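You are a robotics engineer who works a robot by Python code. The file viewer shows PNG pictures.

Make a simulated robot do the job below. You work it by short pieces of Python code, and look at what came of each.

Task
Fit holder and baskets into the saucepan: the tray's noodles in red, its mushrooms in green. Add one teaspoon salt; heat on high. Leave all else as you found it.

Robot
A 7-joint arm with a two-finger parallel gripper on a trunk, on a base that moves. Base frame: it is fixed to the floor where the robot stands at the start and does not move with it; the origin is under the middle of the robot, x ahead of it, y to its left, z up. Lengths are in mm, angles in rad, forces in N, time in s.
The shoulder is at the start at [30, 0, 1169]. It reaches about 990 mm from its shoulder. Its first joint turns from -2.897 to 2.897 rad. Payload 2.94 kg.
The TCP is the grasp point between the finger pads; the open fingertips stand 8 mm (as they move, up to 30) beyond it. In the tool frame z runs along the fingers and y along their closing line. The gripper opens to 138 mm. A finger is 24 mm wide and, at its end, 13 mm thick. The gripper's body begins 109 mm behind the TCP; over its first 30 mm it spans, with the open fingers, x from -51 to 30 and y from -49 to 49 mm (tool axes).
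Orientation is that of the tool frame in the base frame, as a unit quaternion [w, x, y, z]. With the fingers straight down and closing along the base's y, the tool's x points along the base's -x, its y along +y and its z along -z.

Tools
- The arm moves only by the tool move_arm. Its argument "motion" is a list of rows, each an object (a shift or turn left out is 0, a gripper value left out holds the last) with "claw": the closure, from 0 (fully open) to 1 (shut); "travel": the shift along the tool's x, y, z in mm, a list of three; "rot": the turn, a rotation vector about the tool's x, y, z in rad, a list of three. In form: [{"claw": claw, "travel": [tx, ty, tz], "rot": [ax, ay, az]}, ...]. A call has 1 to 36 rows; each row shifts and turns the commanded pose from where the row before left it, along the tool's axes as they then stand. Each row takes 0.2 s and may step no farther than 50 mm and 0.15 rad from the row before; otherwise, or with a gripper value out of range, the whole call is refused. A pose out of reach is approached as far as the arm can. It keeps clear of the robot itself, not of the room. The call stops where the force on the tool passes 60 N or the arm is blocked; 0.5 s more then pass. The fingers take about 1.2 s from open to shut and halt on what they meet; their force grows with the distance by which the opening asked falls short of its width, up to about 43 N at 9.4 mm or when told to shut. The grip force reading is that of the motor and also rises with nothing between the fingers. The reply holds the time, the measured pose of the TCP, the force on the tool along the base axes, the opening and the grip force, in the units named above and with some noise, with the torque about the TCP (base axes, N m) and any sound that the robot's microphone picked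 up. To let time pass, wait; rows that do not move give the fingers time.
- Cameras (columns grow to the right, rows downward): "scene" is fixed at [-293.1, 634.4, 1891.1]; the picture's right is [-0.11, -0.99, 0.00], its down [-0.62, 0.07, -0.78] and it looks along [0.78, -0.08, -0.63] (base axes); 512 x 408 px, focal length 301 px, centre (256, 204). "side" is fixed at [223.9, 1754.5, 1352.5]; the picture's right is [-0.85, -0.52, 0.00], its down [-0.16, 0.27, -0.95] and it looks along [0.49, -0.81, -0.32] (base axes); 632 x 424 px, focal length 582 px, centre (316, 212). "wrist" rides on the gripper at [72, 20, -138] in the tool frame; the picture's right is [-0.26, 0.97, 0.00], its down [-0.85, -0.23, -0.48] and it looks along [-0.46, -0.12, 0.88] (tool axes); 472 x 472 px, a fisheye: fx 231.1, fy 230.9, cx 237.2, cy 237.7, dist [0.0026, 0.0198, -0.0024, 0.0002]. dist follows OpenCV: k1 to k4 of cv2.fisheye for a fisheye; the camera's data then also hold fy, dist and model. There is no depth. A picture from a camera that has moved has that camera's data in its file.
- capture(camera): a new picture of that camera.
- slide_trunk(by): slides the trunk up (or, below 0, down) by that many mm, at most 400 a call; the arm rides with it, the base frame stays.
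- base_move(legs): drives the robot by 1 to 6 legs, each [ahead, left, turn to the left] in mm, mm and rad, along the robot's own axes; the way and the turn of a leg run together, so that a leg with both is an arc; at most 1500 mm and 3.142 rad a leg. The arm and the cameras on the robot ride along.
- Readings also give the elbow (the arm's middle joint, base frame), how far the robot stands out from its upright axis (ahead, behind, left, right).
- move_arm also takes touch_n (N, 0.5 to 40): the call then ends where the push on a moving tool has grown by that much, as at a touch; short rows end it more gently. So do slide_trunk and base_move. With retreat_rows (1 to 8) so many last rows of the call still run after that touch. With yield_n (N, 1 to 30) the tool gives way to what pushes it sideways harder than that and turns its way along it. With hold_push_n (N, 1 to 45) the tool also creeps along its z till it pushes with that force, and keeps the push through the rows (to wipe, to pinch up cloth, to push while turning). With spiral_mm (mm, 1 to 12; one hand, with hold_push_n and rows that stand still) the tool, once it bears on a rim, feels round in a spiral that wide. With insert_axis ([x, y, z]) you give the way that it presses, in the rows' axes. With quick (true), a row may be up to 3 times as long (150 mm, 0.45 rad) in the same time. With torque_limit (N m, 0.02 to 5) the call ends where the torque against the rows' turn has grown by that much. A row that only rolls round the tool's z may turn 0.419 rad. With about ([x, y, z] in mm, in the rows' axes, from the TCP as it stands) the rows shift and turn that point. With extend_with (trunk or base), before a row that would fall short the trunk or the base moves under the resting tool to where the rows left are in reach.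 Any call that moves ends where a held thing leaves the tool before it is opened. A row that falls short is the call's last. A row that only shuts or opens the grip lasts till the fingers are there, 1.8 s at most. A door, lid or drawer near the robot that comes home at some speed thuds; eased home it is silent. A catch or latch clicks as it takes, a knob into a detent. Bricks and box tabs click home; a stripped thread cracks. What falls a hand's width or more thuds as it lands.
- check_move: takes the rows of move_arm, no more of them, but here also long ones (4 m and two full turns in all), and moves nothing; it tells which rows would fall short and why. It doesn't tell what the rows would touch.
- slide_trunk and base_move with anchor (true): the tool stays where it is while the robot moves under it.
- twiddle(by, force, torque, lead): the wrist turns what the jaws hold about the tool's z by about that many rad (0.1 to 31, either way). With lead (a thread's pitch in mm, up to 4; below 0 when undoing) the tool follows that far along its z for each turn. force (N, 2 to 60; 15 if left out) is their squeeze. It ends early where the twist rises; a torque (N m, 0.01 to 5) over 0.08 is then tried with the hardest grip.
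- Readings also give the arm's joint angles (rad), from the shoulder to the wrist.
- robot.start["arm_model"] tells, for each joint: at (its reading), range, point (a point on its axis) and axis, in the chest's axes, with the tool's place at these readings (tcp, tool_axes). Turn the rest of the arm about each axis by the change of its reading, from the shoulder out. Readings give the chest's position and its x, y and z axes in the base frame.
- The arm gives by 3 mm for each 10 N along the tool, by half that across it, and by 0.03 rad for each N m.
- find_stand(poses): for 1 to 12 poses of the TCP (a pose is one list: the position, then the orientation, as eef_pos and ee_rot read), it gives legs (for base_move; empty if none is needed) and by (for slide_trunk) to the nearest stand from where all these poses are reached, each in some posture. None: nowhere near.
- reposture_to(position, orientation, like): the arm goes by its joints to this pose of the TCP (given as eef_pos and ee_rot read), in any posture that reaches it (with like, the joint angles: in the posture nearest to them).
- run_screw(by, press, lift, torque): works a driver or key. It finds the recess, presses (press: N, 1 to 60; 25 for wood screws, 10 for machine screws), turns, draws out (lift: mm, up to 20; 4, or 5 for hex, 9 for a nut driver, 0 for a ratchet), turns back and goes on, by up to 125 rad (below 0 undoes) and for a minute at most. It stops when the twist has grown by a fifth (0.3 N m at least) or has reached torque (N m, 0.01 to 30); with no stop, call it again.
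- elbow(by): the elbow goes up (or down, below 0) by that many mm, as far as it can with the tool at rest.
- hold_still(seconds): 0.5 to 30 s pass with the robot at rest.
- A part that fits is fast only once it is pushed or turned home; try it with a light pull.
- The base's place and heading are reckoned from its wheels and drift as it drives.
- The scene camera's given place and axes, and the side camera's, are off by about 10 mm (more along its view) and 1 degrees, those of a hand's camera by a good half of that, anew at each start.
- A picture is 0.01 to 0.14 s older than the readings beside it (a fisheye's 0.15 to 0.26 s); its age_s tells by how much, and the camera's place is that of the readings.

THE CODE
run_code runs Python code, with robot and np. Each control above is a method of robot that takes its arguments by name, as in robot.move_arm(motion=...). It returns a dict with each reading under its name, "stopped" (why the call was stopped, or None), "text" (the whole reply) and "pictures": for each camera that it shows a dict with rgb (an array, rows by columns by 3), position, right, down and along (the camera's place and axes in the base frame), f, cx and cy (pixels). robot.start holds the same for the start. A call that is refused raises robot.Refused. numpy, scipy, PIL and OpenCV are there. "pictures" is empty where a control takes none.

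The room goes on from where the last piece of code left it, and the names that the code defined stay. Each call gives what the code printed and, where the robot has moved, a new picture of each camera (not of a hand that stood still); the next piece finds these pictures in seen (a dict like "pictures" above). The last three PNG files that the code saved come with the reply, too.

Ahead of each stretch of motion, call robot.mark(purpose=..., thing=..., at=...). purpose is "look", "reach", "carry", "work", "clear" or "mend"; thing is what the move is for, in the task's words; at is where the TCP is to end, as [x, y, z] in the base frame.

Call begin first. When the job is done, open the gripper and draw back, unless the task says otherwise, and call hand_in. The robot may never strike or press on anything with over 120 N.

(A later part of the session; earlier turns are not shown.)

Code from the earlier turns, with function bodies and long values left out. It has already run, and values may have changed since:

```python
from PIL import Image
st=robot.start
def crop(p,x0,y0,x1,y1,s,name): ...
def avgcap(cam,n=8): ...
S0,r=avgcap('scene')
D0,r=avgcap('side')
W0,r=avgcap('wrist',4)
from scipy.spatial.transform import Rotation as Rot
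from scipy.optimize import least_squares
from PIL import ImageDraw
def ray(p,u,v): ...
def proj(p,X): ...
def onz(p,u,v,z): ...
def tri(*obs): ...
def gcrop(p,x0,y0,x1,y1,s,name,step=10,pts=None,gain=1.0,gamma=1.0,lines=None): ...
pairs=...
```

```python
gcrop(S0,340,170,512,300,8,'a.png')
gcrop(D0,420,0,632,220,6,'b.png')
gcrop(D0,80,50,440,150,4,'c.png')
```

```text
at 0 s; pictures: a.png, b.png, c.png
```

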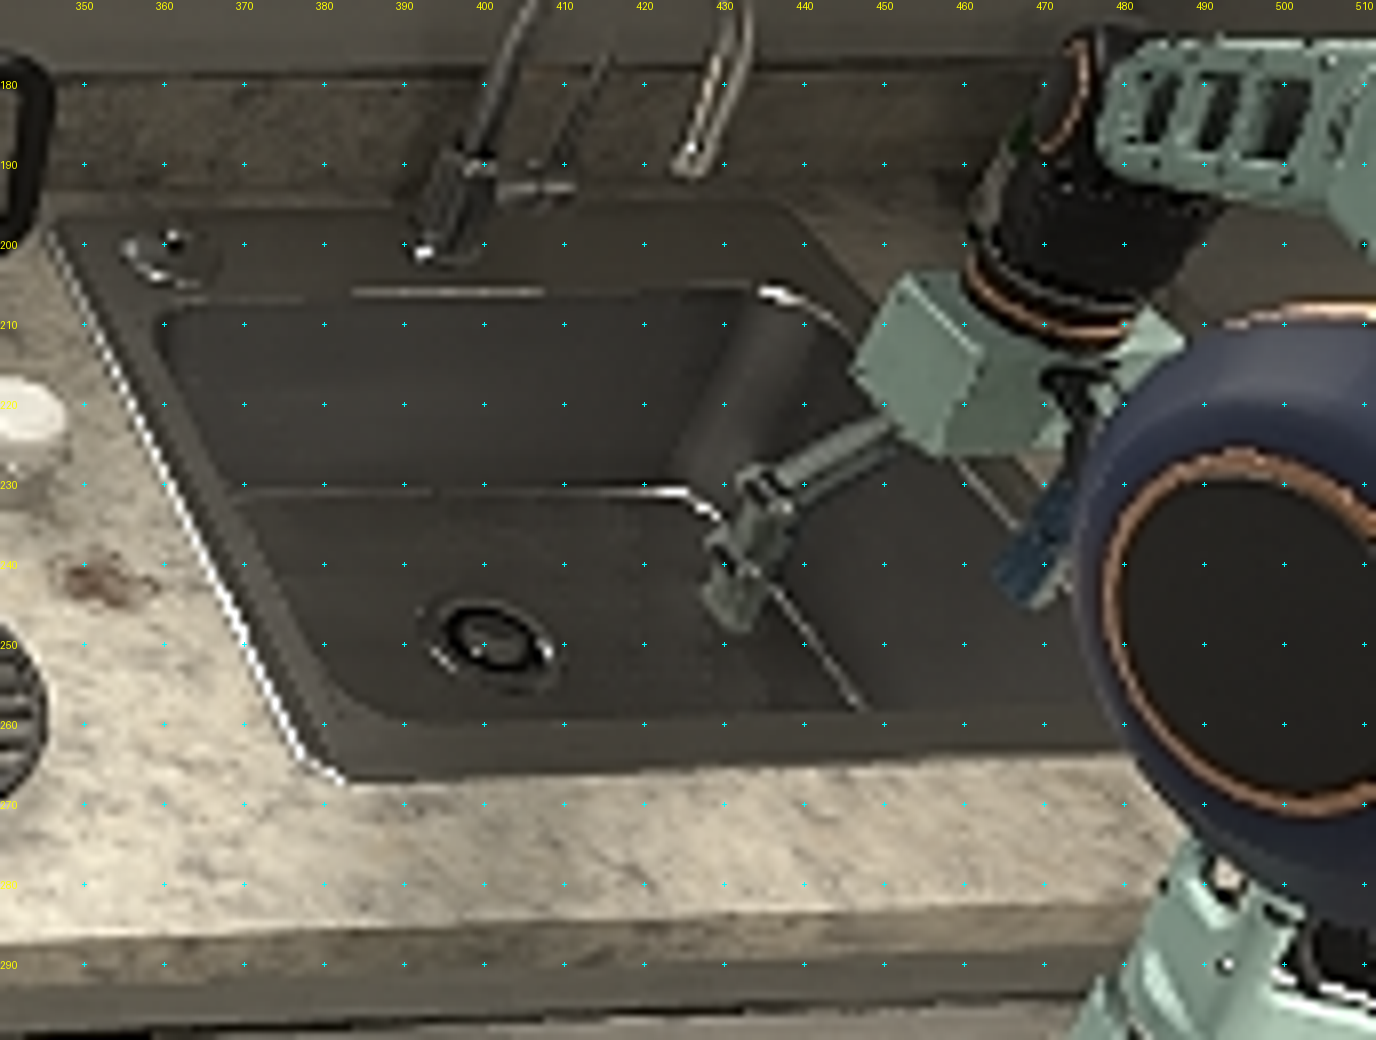

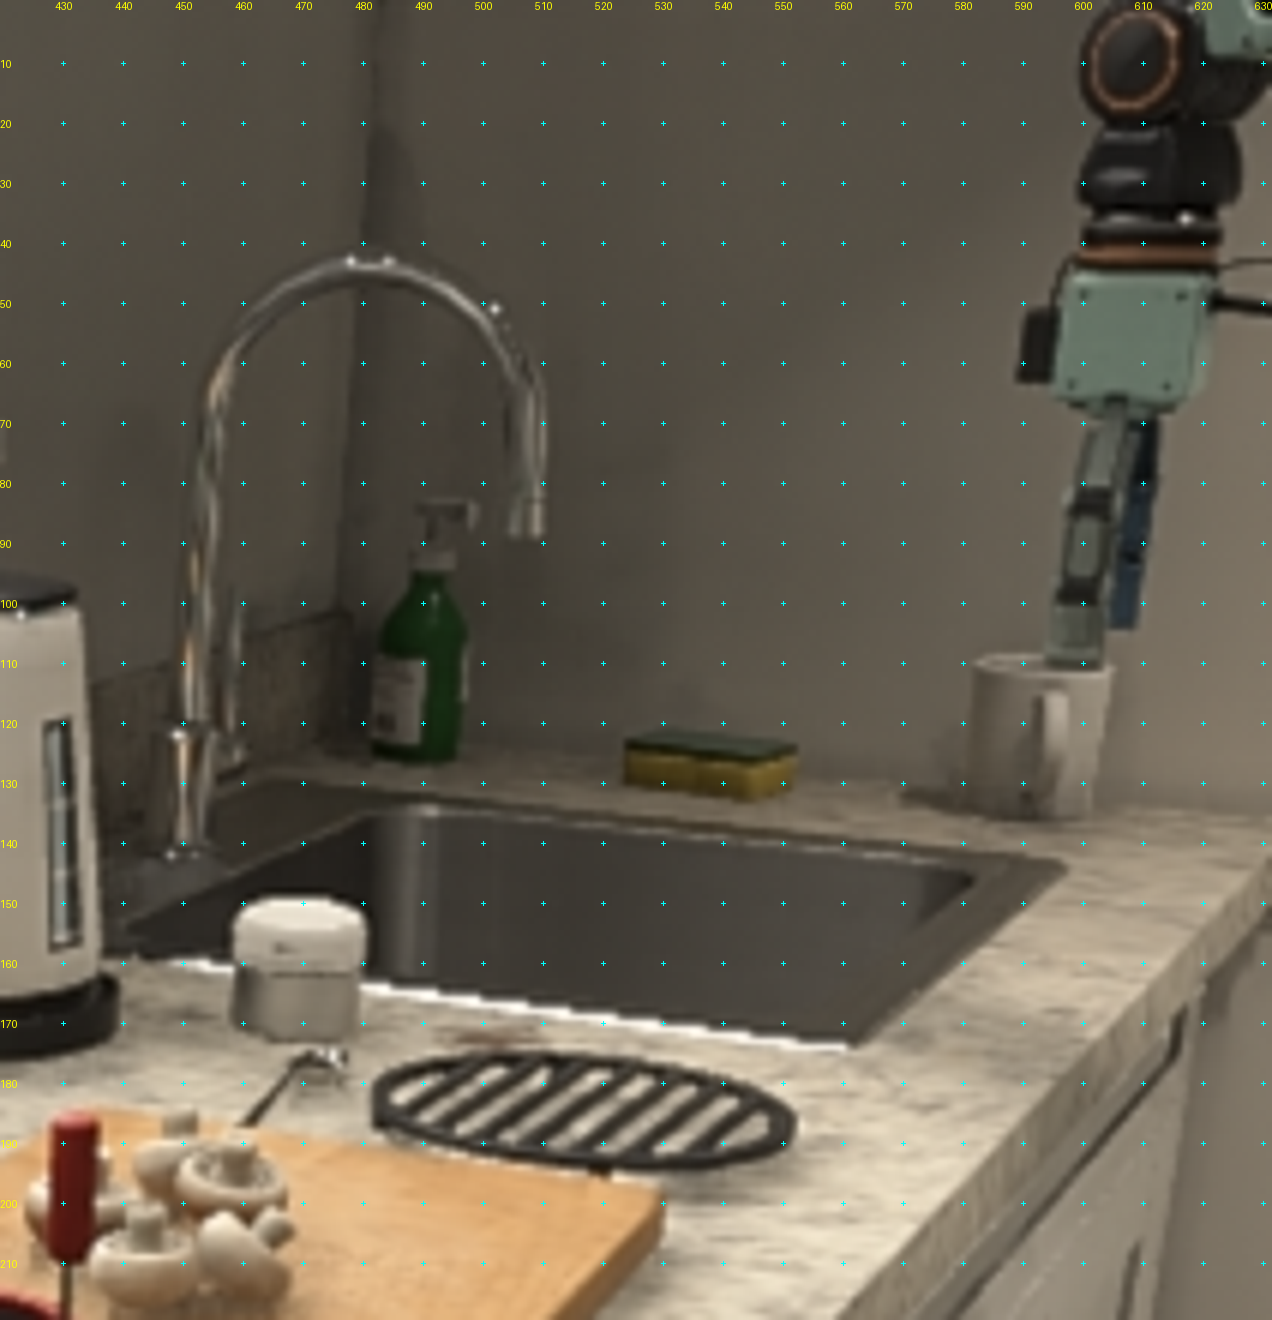

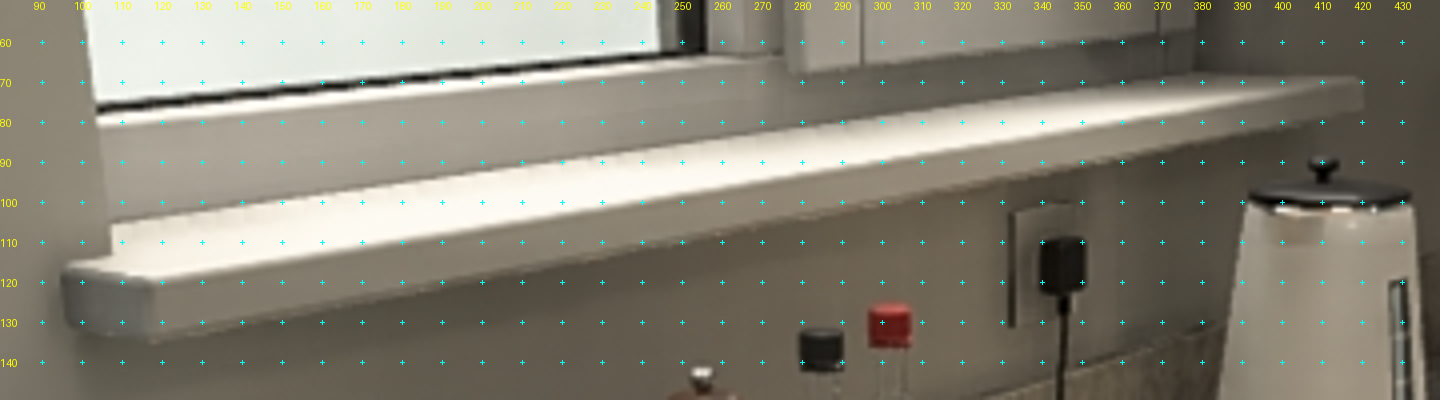

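```python
def adj(p,d):
    q=dict(p); R=Rot.from_rotvec(d[3:6]).as_matrix()
    q['position']=np.array(p['position'])+d[:3]
    M=np.array([p['right'],p['down'],p['along']]).T
    U,_,Vt=np.linalg.svd(M); M=R@U@Vt
    q['right'],q['down'],q['along']=M[:,0],M[:,1],M[:,2]
    return q
pts={k:{'S':a,'D':b} for k,(a,b) in pairs.items() if k not in('pan','hc')}
pts['timer']['W']=(409.5,302.2); pts['spoonbowl']['W']=(432.7,262.8)
pts['drain']={'S':(401.5,249.7),'W':(235.8,273)}
pts['sinkc']={'S':(379.3,266.3),'D':(561.5,174),'W':(366,187.5)}
pts['spout']={'S':(425.6,191.2),'D':(507,89)}
pts['sillL']={'S':(126.5,155.5),'D':(117,119)}
pts['sillR']={'S':(369,152),'D':(420,69)}
pts['stain']={'S':(351.5,242.3),'D':(501,172.5)}
known=[('S',(429.8,247.3),(413.2,-122.7,1090)),('S',(466.2,243.5),(413.2,-273.7,1090)),('D',(598.3,110.8),(413.2,-122.7,1090)),('D',(606.3,104.2),(413.2,-273.7,1090)),
('W',(326.3,203),(413.2,-135.8,1090)),('W',(149.5,247.5),(413.2,-273.6,1090))]
C0={'S':S0,'D':D0,'W':W0}
for c,uv,X in known: print(c,uv,proj(C0[c],X))
names=list(pts)
X0=np.array([tri(*[(C0[c],*uv) for c,uv in pts[n].items()])[0] for n in names])
def res(x):
    C={c:adj(C0[c],x[6*i:6*i+6]) for i,c in enumerate('SDW')}
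    X=x[18:].reshape(-1,3);r=[]
    for n,P_ in zip(names,X):
        for c,uv in pts[n].items(): r+=list((proj(C[c],P_)-uv)/(0.5 if c=='S' else 0.8))
    for c,uv,P_ in known: r+=list((proj(C[c],P_)-uv)/(1.0 if c!='W' else 2.5))
    r+=list(x[0:3]/10)+list(x[3:6]/0.015)+list(x[6:9]/10)+list(x[9:12]/0.015)+list(x[12:15]/5)+list(x[15:18]/0.009)
    return np.array(r)
sol=least_squares(res,np.r_[np.zeros(18),X0.ravel()],x_scale='jac',loss='soft_l1')
x=sol.x
for i in range(3): print(x[6*i:6*i+3],np.degrees(x[6*i+3:6*i+6]).round(2))
for n,X in zip(names,x[18:].reshape(-1,3)): print(n,X)
print(sol.fun)
S=adj(S0,x[:6]);D=adj(D0,x[6:12]); dS=x[:6].copy(); dD=x[6:12].copy()
```

```text
S (429.8, 247.3) [439.8 240.4]
S (466.2, 243.5) [478.  237.3]
D (598.3, 110.8) [595.1 112.3]
D (606.3, 104.2) [601.4 105.9]
W (326.3, 203) [328.6 211.7]
W (149.5, 247.5) [150.  254.2]
[ 3.4 -4.5  9.4] [-1.  -0.7 -1. ]
[ 1.1 -0.1 -2.6] [ 0.1 -0.3  0.2]
[ 3.7 -0.2  3.7] [ 0.1 -0.1  0.2]
gtop [ 588.7 1035.6 1063.2]
rtop [ 575.   789.9 1063. ]
knob [533.7 926.2 960.7]
grim [ 590.9 1070.1  991.4]
rrim [608.4 790.4 992. ]
m1 [ 516.9 1070.4  935.9]
nest [520.1 798.9 937.6]
m2 [ 654.8 1043.1  936. ]
jarlid [ 823.8  757.5 1019.9]
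mill [ 988.1  766.2 1092.6]
redcap [ 992.7  571.9 1097. ]
timer [722.2  84.2 972.4]
salt [1006.2  842.8  990.9]
spoonbowl [682.  174.3 925. ]
kettleknob [ 877.6  172.5 1150.4]
drain [ 705.2 -282.3  749.4]
sinkc [478.6  -7.3 917.4]
spout [ 720.9 -284.3 1117.3]
sillL [1049.  1075.  1186.3]
sillR [ 966.1 -103.  1190.5]
stain [632.4  56.7 915.4]
[-0.1 -0.6  0.2  0.2 -0.1 -0.6  0.2  0.3 -0.  -0.4  0.2  0.2  0.   0.1 -0.1 -0.1 -0.  -0.   0.   0.   0.   1.6 -0.3 -0.4  0.   0.2 -0.1 -0.1  0.   0.5 -0.2
 -0.2 -0.1 -1.1  0.3  0.5 -0.1 -0.6  0.2  0.3 -0.  -0.2  0.1  0.1  0.4 -1.   0.1  0.7  0.2 -0.2 -0.1 -0.4  0.1  0.2 -0.2  0.2  0.  -0.4 -0.2 -0.   0.   0.2
 -0.1 -0.1  0.1  0.2  0.1  0.2  0.6  0.5 -0.9 -0.1  0.2 -0.1 -0.1 -0.4  0.3  0.4  0.3  1.4 -0.2 -0.5  0.2  1.2 -0.5 -0.9 -0.  -0.2  0.2  0.2 -0.9 -0.3 -0.3
  0.4  1.2 -0.4 -0.4 -0.1 -0.2  0.7 -0.2 -0.2  0.3 -0.4  0.9 -1.2 -0.8 -1.2  0.1 -0.  -0.3  0.2 -0.4  0.3  0.7 -0.   0.7  0.2 -0.3  0.4]
at 0 s; pictures: none, as the robot has not moved
```

```python
ZC=914
for n,uv in {'ctrL':(84,297),'ctrM':(238,291),'ctrR':(483,282),'stoveFR':(80,298.5),'stoveF':(0,301.5)}.items(): print(n,onz(S,*uv,ZC))
print('W edge',onz(W0,60,194,ZC),onz(W0,300,132,ZC),onz(W0,460,128,ZC))
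def circ(c,r,n=72,z=None):
    a=np.linspace(0,2*np.pi,n,endpoint=False); return np.c_[c[0]+r*np.cos(a),c[1]+r*np.sin(a),np.full(n,c[2] if z is None else z)]
def fitcirc(obs,x0,fixz=None,fixr=None):
    def f(x):
        z=x[2] if fixz is None else fixz; rr=x[3] if fixr is None else fixr
        r=[]
        for p,uvs in obs:
            q=proj(p,circ([x[0],x[1],z],rr,720))
            for uv in uvs:
                d=q-np.array(uv); i=np.argmin((d**2).sum(1)); t=q[(i+1)%720]-q[i-1]; t/=np.linalg.norm(t)
                r.append(d[i,0]*t[1]-d[i,1]*t[0])
        return np.array(r+[1e-3*(x[2]-x0[2]),1e-3*(x[3]-x0[3])])
    s=least_squares(f,x0,diff_step=1e-5,loss='soft_l1'); return s.x,np.sqrt(np.mean(s.fun**2))
panS=[(55.7,217),(60,210),(65,206.2),(76,201.8),(85,200.7),(92,202.5),(95.7,207.5),(94,213),(89.5,217.2),(81,221),(70,224.2),(62,223.7)]
panD=[(11,301),(20,286.5),(40,276),(60,270),(85,265),(105,263.5),(130,267),(143,277),(143,288),(130,299.5),(100,311.5),(62,318.5),(30,317.5)]
print('pan',fitcirc([(S,panS),(D,panD)],[870,1310,1010,90]))
holS=[(133.4,270),(137,261.5),(148,253.8),(160,250.6),(170,253),(176.3,263),(172,272.5),(162,280),(150,282.8),(139,279.7)]
holD=[(365,266),(380,263),(400,262.3),(430,267.5),(445,276),(450.8,287),(444,298),(425,305),(405,307),(380,304)]
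print('holder',fitcirc([(S,holS),(D,holD)],[570,930,930,90]))
gS=[(105.8,256),(110,251),(117,248.5),(125.3,254.5),(121,260),(114,262.3),(108,260.5)]
gD=[(324.2,277),(332,269.5),(348,266.5),(368,270.5),(374.7,278.5),(366,286.5),(350,289),(332,285.5)]
print('g',fitcirc([(S,gS),(D,gD)],[590,1070,990,35]))
print('salt',fitcirc([(D,[(213.7,197.3),(228,192.5),(243,196),(229,201)])],[1006,843,991,30],fixz=991))
print('spoon',onz(S,300.3,238.2,ZC+3),onz(S,329.3,234.7,ZC+10),onz(S,319.5,235,ZC+10),onz(W0,463,250,ZC+3),onz(W0,425.5,267,ZC+10),onz(W0,440,261,ZC+10))
print('panhandle',tri((S,102.5,229),(D,236,268)))
print('bigpot',fitcirc([(S,[(7,262),(14,249),(35,236.5),(58,230.3),(75,235),(79.5,243),(73,257),(50,269.5),(25,275.5)]),(D,[(71,378),(80,349),(110,326),(150,311),(200,302),(240,302),(290,322),(307,352),(295,385),(250,415)])],[580,1340,1020,140]))
print('bowl',fitcirc([(S,[(175,216),(168,207),(158,205.3),(147,208.3),(137,214),(140,231.5),(150,232.5),(166,227)]),(D,[(328,227),(315,215.5),(280,210),(250,212.5),(228,221),(260,246.5),(290,245),(318,238)])],[800,990,1000,100]))
```

```text
ctrL [ 463.6 1175.3  914. ]
ctrM [425.5 596.  914. ]
ctrR [ 357.9 -394.1  914. ]
stoveFR [ 458.4 1188.   914. ]
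stoveF [ 477.9 1475.3  914. ]
W edge [ 342.9 -508.2  914. ] [ 372.1 -103.1  914. ] [395.5 217.9 914. ]
pan (array([ 878.8, 1309.4, 1001.3,   84.7]), np.float64(0.36632720411916053))
holder (array([574.3, 926.3, 928.6,  85.7]), np.float64(0.35579023193310905))
g (array([ 591. , 1070. ,  991.3,   37.1]), np.float64(0.38381365761492947))
salt (array([1004.9,  844.1,  991. ,   30.9]), np.float64(0.05835735003928637))
spoon [681.6 286.3 917. ] [682.9 147.6 924. ] [685.9 194.1 924. ] [679.5 284.  917. ] [679.1 147.6 924. ] [677.7 193.1 924. ]
panhandle (array([ 735.2, 1153.1, 1007.2]), array([2.6, 2.6]))
bigpot (array([ 634.3, 1350.6,  999.6,  126.3]), np.float64(1.083072730320569))
bowl (array([806.7, 951.8, 992.9,  95.3]), np.float64(0.41430870206470316))
at 0 s; pictures: none, as the robot has not moved
```

```python
S1,_=avgcap('scene',24); D1,_=avgcap('side',16)
gcrop(S1,168,182,196,212,30,'a.png',step=5,gain=2.2)
gcrop(D1,205,185,255,230,20,'b.png',step=5,gain=2.0)
AM=st['arm_model']
AP=np.array(AM['point']);AA=np.array(AM['axis']);AA/=np.linalg.norm(AA,axis=1)[:,None];Q0=np.array(AM['at']);QR=np.array(AM['range'])
def fk(q):
    R=np.eye(3);t=np.zeros(3);P=[]
    for i in range(7):
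        P.append(R@AP[i]+t)
        Ri=Rot.from_rotvec(AA[i]*(q[i]-Q0[i])).as_matrix(); ti=AP[i]-Ri@AP[i]
        t=R@ti+t;R=R@Ri
    return R@np.array(AM['tcp'])+t,R@np.array(AM['tool_axes']).T,np.array(P)
print(fk(np.zeros(7)))
for e in (0.035,0.3,0.6,1,2,2.56): print(e,np.linalg.norm(fk([0,0,0,e,0,0,0])[2][5]-AP[1]))
print(onz(W0,236,74,20),onz(W0,284,64,20))
print(tri((W0,318,45),(S,352,400)))
def q_of(R): 
    q=Rot.from_matrix(R).as_quat(); return [q[3],q[0],q[1],q[2]]
def R_of(q): return Rot.from_quat([q[1],q[2],q[3],q[0]]).as_matrix()
RD=np.diag([-1.,1,-1])
def RT(yaw,tilt=0,roll=0):
    "tool down, leaned so that fingers point ahead by tilt, heading yaw, then roll about the tool z (deg)"
    return Rot.from_euler('z',yaw,degrees=True).as_matrix()@Rot.from_euler('y',-tilt,degrees=True).as_matrix()@RD@Rot.from_euler('z',roll,degrees=True).as_matrix()
print(robot.find_stand(poses=[[840,1310,1030]+q_of(RT(0,0))]))
print(robot.find_stand(poses=[[840,1310,1030]+q_of(RT(0,25)),[534,926,950]+q_of(RT(0,25))]))
print(robot.find_stand(poses=[[960,845,1030]+q_of(RT(0,10))]))
print(robot.find_stand(poses=[[960,845,1030]+q_of(RT(0,0))]))
```

```text
(array([ 30.,  -0., 982.]), array([[ 1.,  0., -0.],
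       [-0.,  1.,  0.],
       [ 0., -0.,  1.]]), array([[  30. ,    0. , -140. ],
       [  30. ,    0. ,    0. ],
       [  30. ,    0. ,  108. ],
       [  64.2,   -0. ,  360. ],
       [  30. ,   -0. ,  472.1],
       [  30. ,    0. ,  710. ],
       [  30. ,    0. ,  780. ]]))
0.035 711.0725910421856
0.3 712.235880105067
0.6 698.4954486601208
1 655.8830311798655
2 441.2493168461567
2.56 269.2709409511935
[  91.5 -123.6   20. ] [ 90.8 122.8  20. ]
(array([140.3, 141. , 475.2]), array([7.6, 7.6]))
{'stopped': None, 'text': 'legs: None\nby: None', 'legs': None, 'by': None, 'pictures': {}}
{'stopped': None, 'text': 'legs: [[150.0, 1200.0, 0.0]]\nby: 0.0', 'legs': [[150.0, 1200.0, 0.0]], 'by': 0.0, 'pictures': {}}
{'stopped': None, 'text': 'legs: None\nby: None', 'legs': None, 'by': None, 'pictures': {}}
{'stopped': None, 'text': 'legs: None\nby: None', 'legs': None, 'by': None, 'pictures': {}}
at 0 s; pictures: scene, wrist, side, a.png, b.png
```

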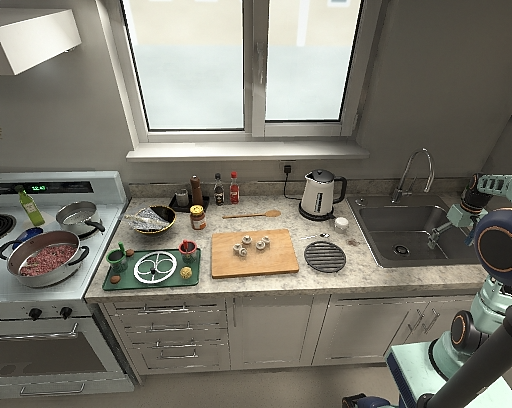

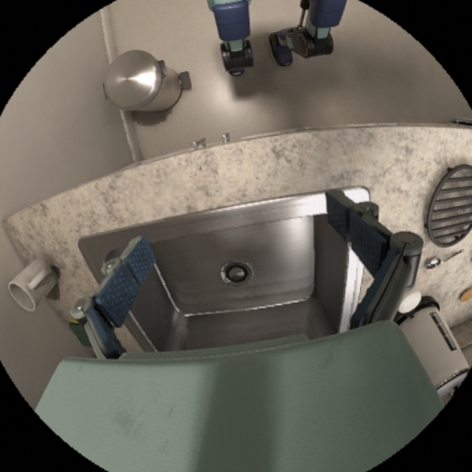

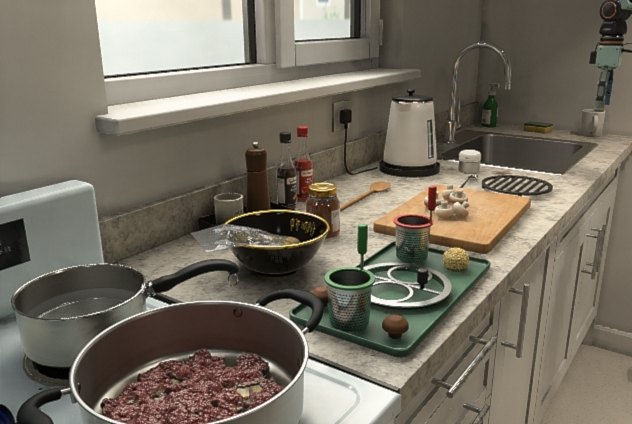

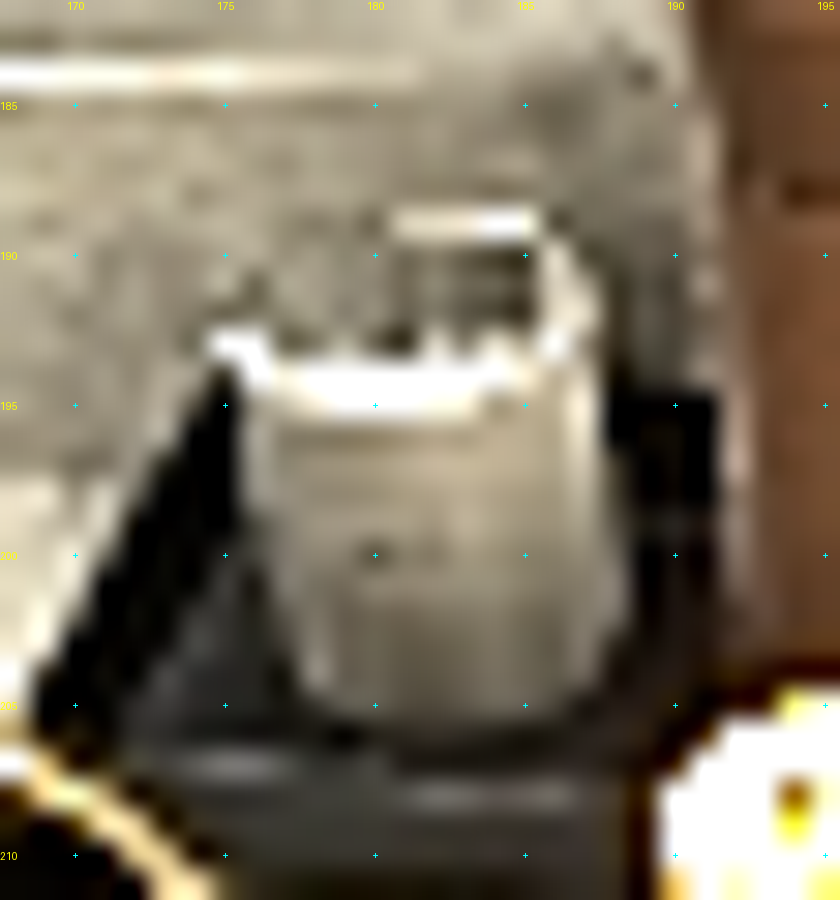

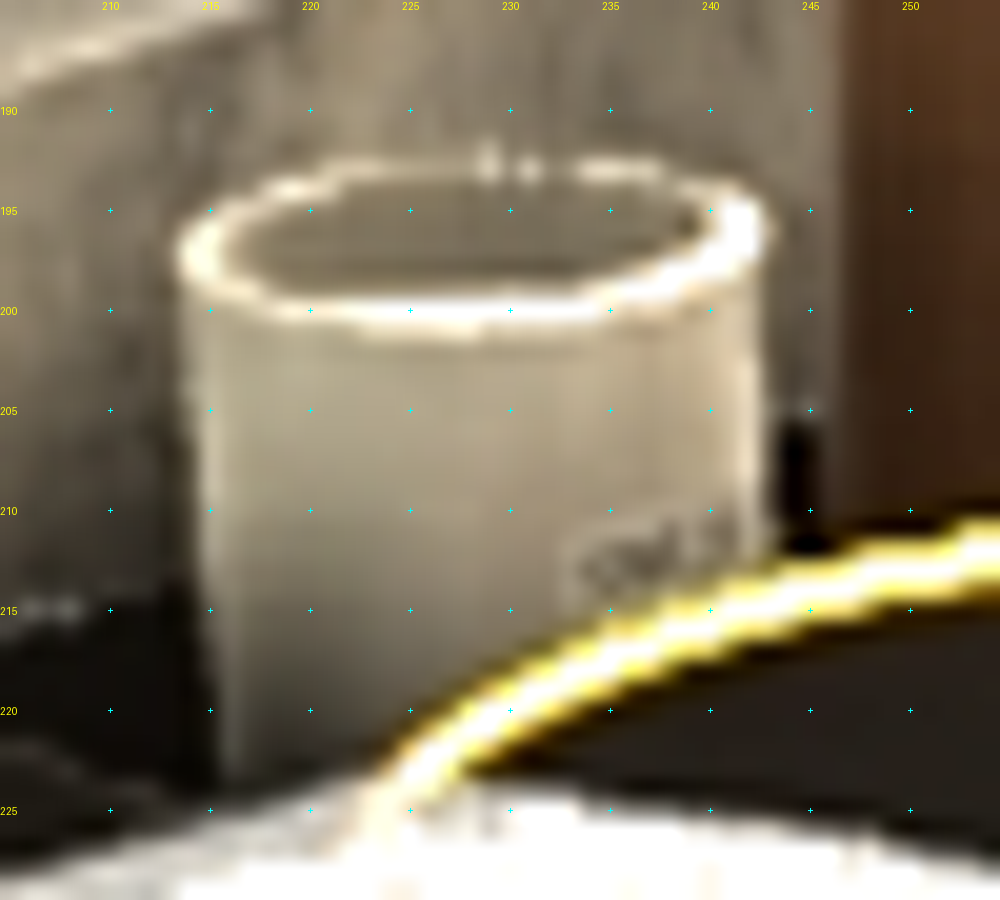

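```python
YAW=-4.0
NV=np.array([np.cos(np.radians(YAW)),np.sin(np.radians(YAW)),0]);TV=np.array([-NV[1],NV[0],0]);ZV=np.array([0,0,1.])
def nt(X): X=np.asarray(X,float); return np.array([X@NV,X@TV,X[2]])
def xy(n,t,z=0): return n*NV+t*TV+z*ZV
for y in (400,800,1000,1300):
    for x_ in (700,760,800,840,880):
        r=robot.find_stand(poses=[[x_,y,1000]+q_of(RT(0,0))]); print(x_,y,r['legs'],r['by'], nt([*r['legs'][0][:2],0]) if r['legs'] else '')
def onn(p,u,v,n):
    o,d=ray(p,u,v); return o+d*(n-o@NV)/(d@NV)
for nme,uv in {'post root':(76.5,323),'knobR base':(66,310),'knobL base':(35,312),'panel bottom':(91,316.5),'drawer post':(83.5,383)}.items(): print(nme,nt(onn(S,*uv,374)))
for z in (790,770):print('oven bar',nt(onz(S,72.5,335,z)))
```

```text
700 400 [[150.0, 525.0, 0.0]] 0.0 [113.  534.2   0. ]
760 400 [[150.0, 525.0, 0.0]] 0.0 [113.  534.2   0. ]
800 400 [[150.0, 525.0, 0.0]] 0.0 [113.  534.2   0. ]
840 400 None None 
880 400 None None 
700 800 [[150.0, 600.0, 0.0]] 0.0 [107.8 609.    0. ]
760 800 [[150.0, 675.0, 0.0]] 0.0 [102.5 683.8   0. ]
800 800 [[150.0, 675.0, 0.0]] 0.0 [102.5 683.8   0. ]
840 800 None None 
880 800 None None 
700 1000 [[150.0, 675.0, 0.0]] 0.0 [102.5 683.8   0. ]
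760 1000 [[150.0, 1125.0, 0.0]] 0.0 [  71.2 1132.7    0. ]
800 1000 [[150.0, 1125.0, 0.0]] 0.0 [  71.2 1132.7    0. ]
840 1000 None None 
880 1000 None None 
700 1300 [[150.0, 1125.0, 0.0]] 0.0 [  71.2 1132.7    0. ]
760 1300 [[150.0, 1200.0, 0.0]] 0.0 [  65.9 1207.5    0. ]
800 1300 [[150.0, 1200.0, 0.0]] 0.0 [  65.9 1207.5    0. ]
840 1300 [[150.0, 1200.0, 0.0]] 0.0 [  65.9 1207.5    0. ]
880 1300 None None 
post root [ 374.  1285.2  751. ]
knobR base [ 374.  1293.1  844.2]
knobL base [ 374.  1411.6  838.7]
panel bottom [ 374.  1214.4  793.4]
drawer post [ 374.  1440.7  191.1]
oven bar [ 300.4 1257.   790. ]
oven bar [ 311.8 1268.7  770. ]
at 0 s; pictures: scene, wrist, side
```

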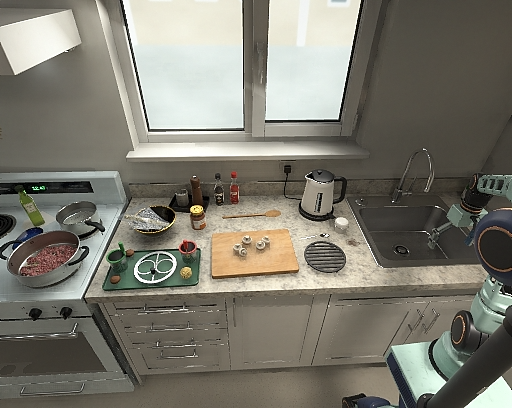

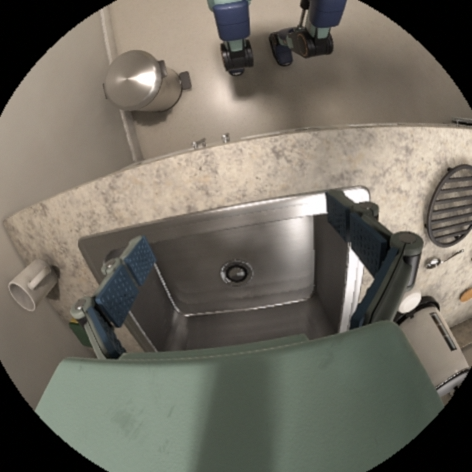

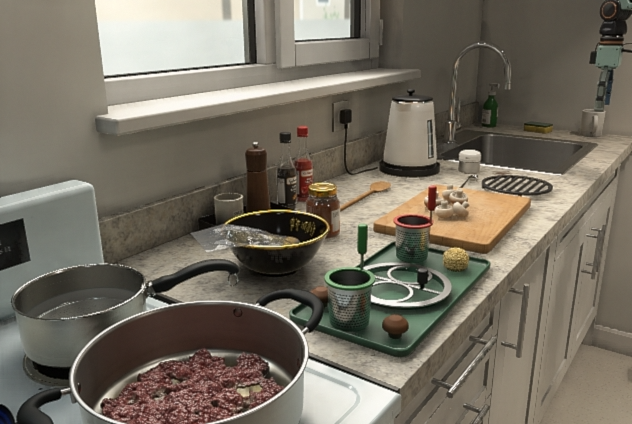

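```python
LOG=[]
def show(r):
    global last
    last=r; LOG.append(r)
    print('stopped:',r['stopped'],'| t',r.get('clock'),'| pos',np.array(r['eef_pos']),'nt',nt(r['eef_pos']),'| q',r['ee_rot'],'| F',r['force'],'M',r['moment'],'| w',r['width'],'gf',r['grasp_force'])
robot.mark(purpose='reach',thing='holder',at=[570,967,1148])
r=robot.slide_trunk(by=50); show(r)
r=robot.base_move(legs=[[156,1174,0]]); show(r); print(r['text'])
```

```text
stopped: None | t 1.2 | pos [ 413.7 -204.7 1146. ] nt [ 427.  -175.3 1146. ] | q [0.0, 0.0, 1.0, 0.0] | F [0.8, -0.6, 0.2] M [-0.01, 0.01, 0.0] | w 137.8 gf 0.0
stopped: None | t 11.7 | pos [ 588.5  967.1 1147.4] nt [ 519.6 1005.8 1147.4] | q [0.0, 0.003, 1.0, 0.0] | F [0.6, 0.0, -0.6] M [0.02, -0.01, -0.03] | w 137.8 gf 0.0
clock: 11.7
eef_pos: [588.5, 967.1, 1147.4]
ee_rot: [0.0, 0.003, 1.0, 0.0]
force: [0.6, 0.0, -0.6]
moment: [0.02, -0.01, -0.03]
width: 137.8
grasp_force: 0.0
joint angles: [0.492, 0.229, 0.002, 1.862, -0.002, 1.052, -0.489]
elbow: [307.7, 1117.1, 1561.9]
trunk travel left (down, up): [-440.0, 14.0]
robot x, y, heading: [174.5, 1170.4, 0.0]
stands out: [465.0, 283.0, 283.0, 298.0]
chest position: [174.1, 1173.0, 1220.7]
chest axes: [[1.0, -0.0031, 0.0003], [0.0031, 1.0, -0.0004], [-0.0003, 0.0004, 1.0]]
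at 12 s; pictures: scene, wrist, side
```

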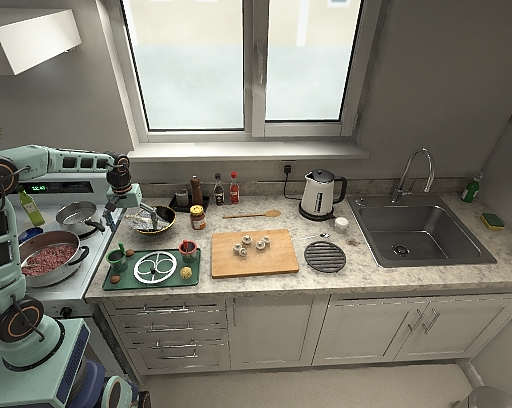

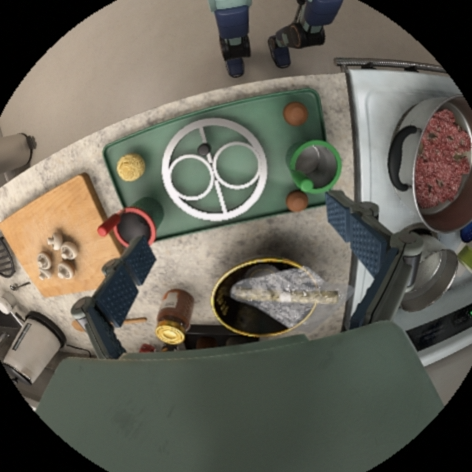

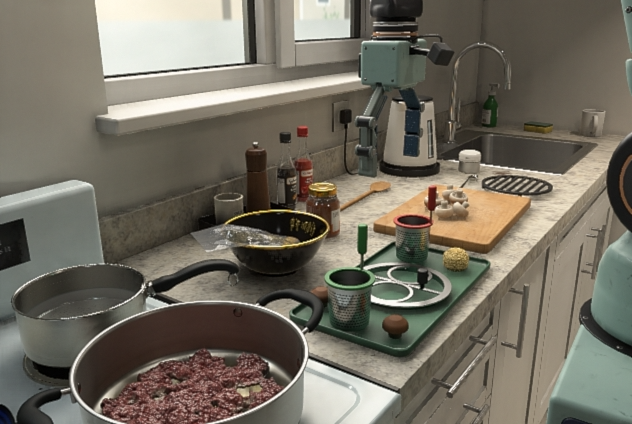

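```python
VIEWS={}
def snap(name,n=4):
    v={c:avgcap(cam,n)[0] for c,cam in (('W','wrist'),('S','scene'),('D','side'))}
    v['r']=last; VIEWS[name]=v; return v
v1=snap('v1')
print({k:b for k,b in v1['W'].items() if k!='rgb'})
gcrop(v1['W'],90,80,350,260,5.4,'a.png')
gcrop(v1['D'],340,0,480,190,6,'b.png')
gcrop(v1['S'],95,150,175,245,12,'c.png')
```

```text
{'position': array([ 515.3,  987.3, 1284.6]), 'right': array([ 0.3,  1. , -0. ]), 'down': array([ 0.8, -0.2,  0.5]), 'along': array([ 0.5, -0.1, -0.9]), 'f': 231.1, 'cx': 237.2, 'cy': 237.7, 'fy': 230.9, 'dist': array([ 0.,  0., -0.,  0.]), 'model': 'fisheye', 'age_s': 0.168}
at 12 s; pictures: a.png, b.png, c.png
```

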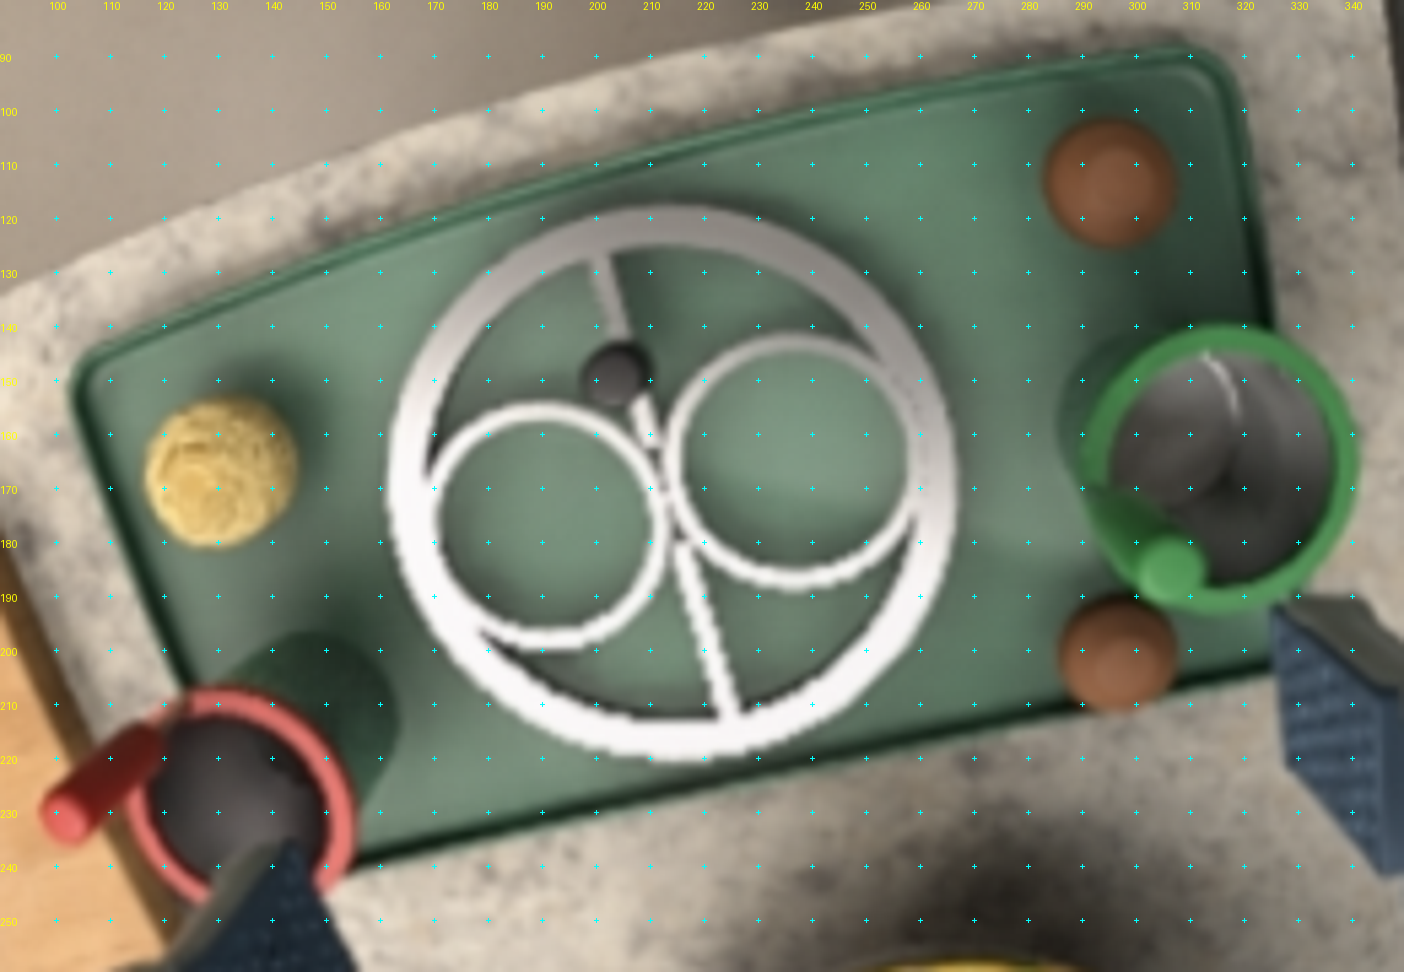

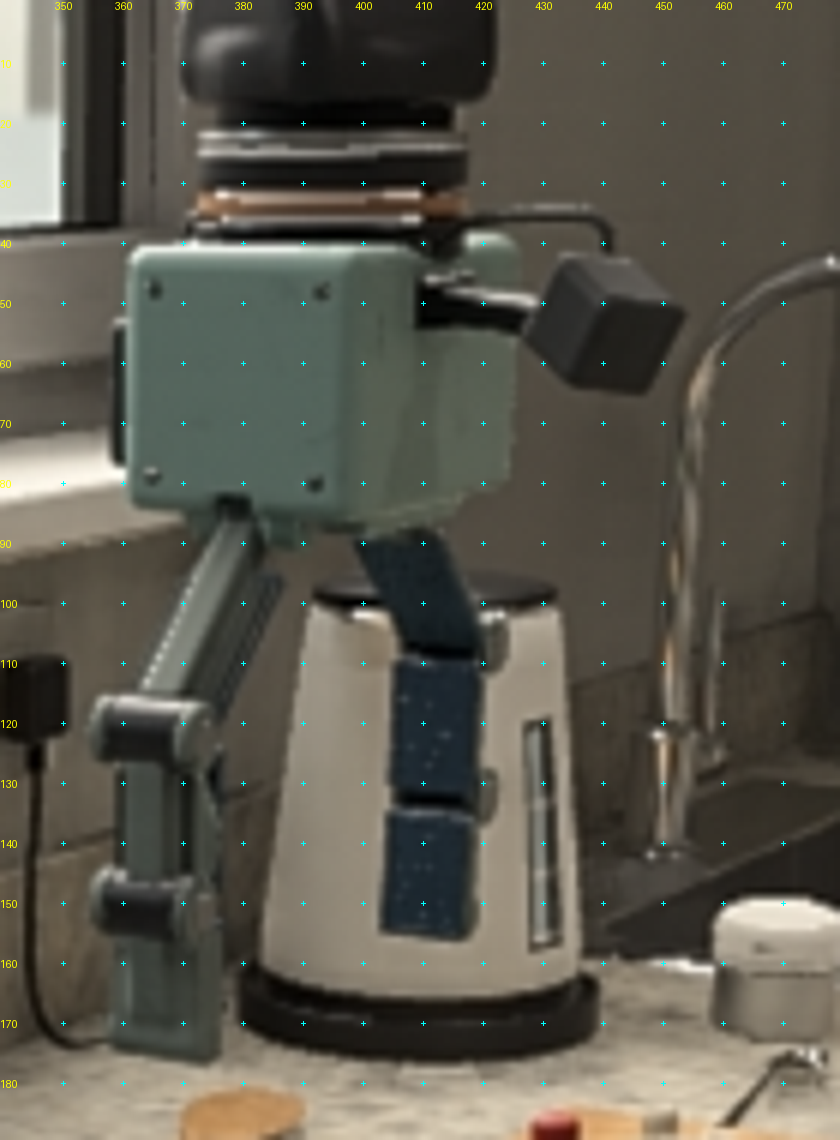

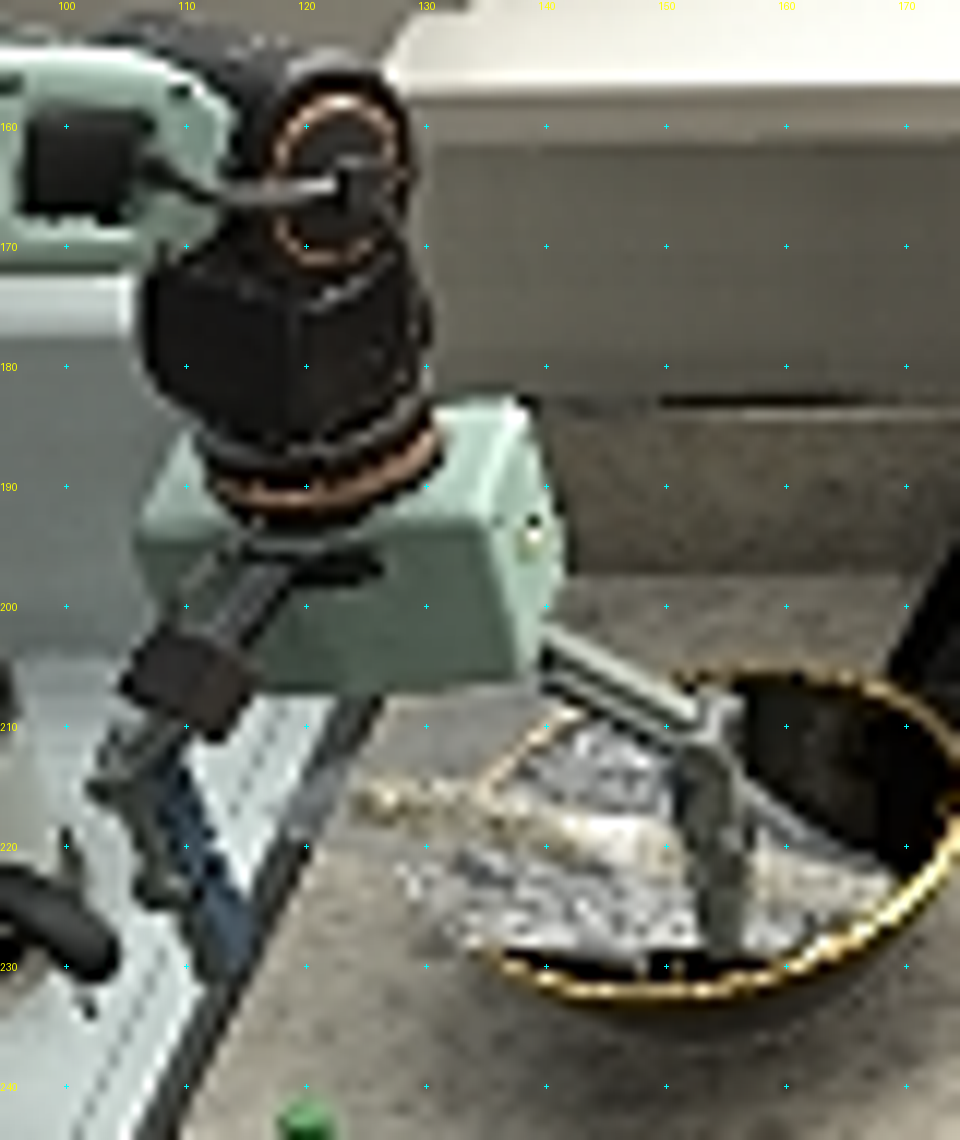

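```python
gcrop(v1['W'],315,180,400,290,10,'a.png',step=5,gain=1.5)
gcrop(v1['W'],85,225,170,335,10,'b.png',step=5,gain=1.5)
gcrop(v1['W'],380,220,472,340,10,'c.png',step=5,gain=1.3)
```

```text
at 12 s; pictures: a.png, b.png, c.png
```

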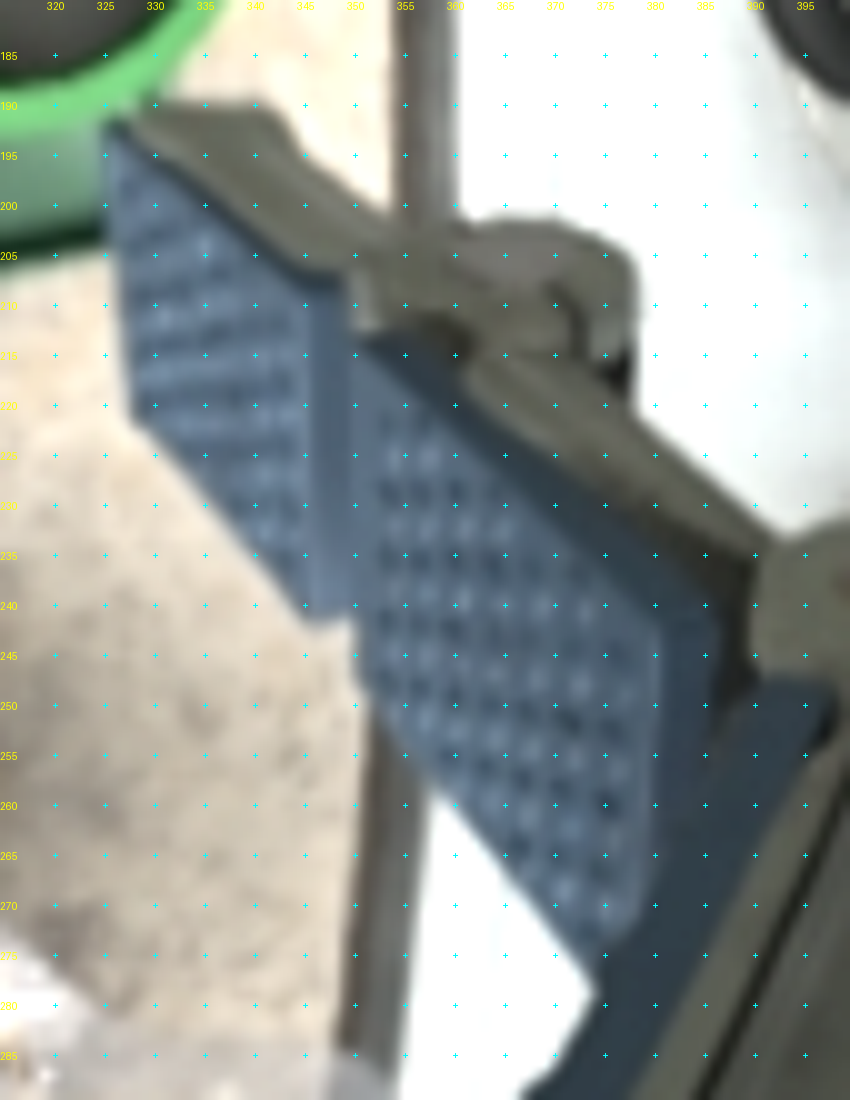

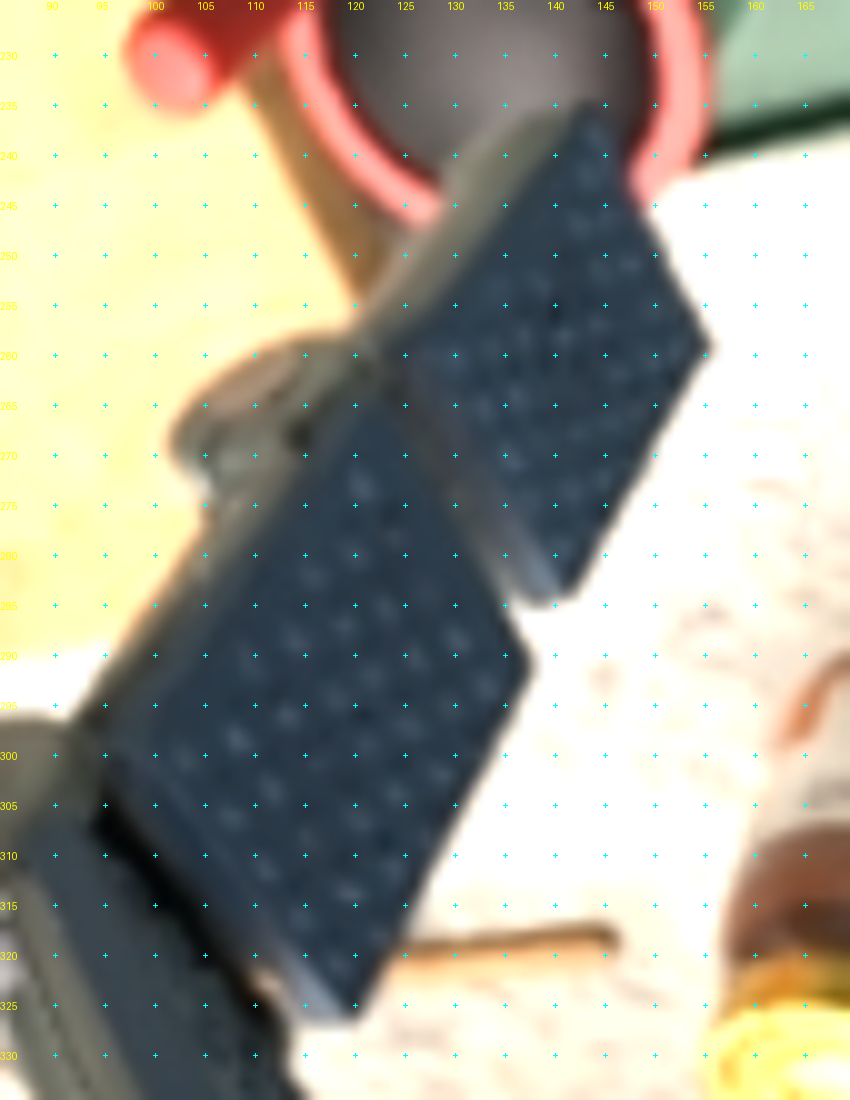

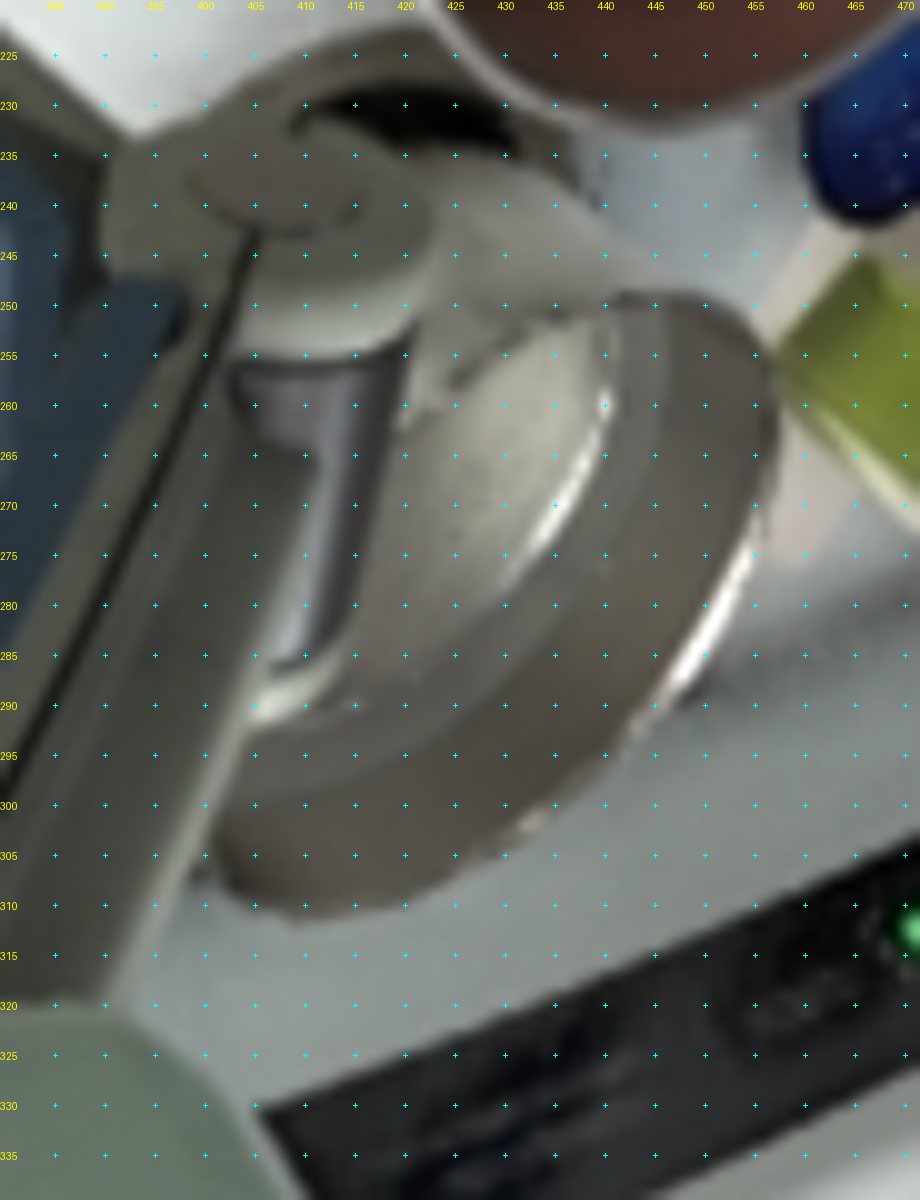

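```python
def camR(p):
    M=np.array([p['right'],p['down'],p['along']]).T; U,_,Vt=np.linalg.svd(M); return U@Vt
# nominal mount from two views
for p,rr in ((W0,st),(v1['W'],v1['r'])):
    Rt=R_of(rr['ee_rot']); print(Rt.T@(p['position']-np.array(rr['eef_pos'])), np.array2string(Rt.T@camR(p),precision=4))
RM=Rot.from_matrix([R_of(st['ee_rot']).T@camR(W0),R_of(v1['r']['ee_rot']).T@camR(v1['W']),R_of(st['ee_rot']).T@camR(st['pictures']['wrist'])]).mean().as_matrix()
ps=[robot.capture(camera='wrist')['pictures']['wrist'] for i in range(6)]
print(np.array([p['position'] for p in ps]), np.array2string(np.array([p['along'] for p in ps]),precision=4))
```

```text
[  72.4   21.4 -137. ] [[-0.2599 -0.849  -0.4601]
 [ 0.9656 -0.228  -0.1248]
 [ 0.0011 -0.4768  0.879 ]]
[  73.3   19.8 -137.2] [[-0.2598 -0.8488 -0.4604]
 [ 0.9656 -0.2283 -0.1241]
 [ 0.0003 -0.4769  0.879 ]]
[[ 515.3  987.3 1284.6]
 [ 515.3  987.3 1284.6]
 [ 515.3  987.3 1284.6]
 [ 515.3  987.3 1284.6]
 [ 515.3  987.3 1284.6]
 [ 515.3  987.3 1284.6]] [[ 0.4596 -0.1269 -0.879 ]
 [ 0.4596 -0.1269 -0.879 ]
 [ 0.4596 -0.1269 -0.879 ]
 [ 0.4596 -0.1269 -0.879 ]
 [ 0.4596 -0.1269 -0.879 ]
 [ 0.4596 -0.1269 -0.879 ]]
at 12 s; pictures: none, as the robot has not moved
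```

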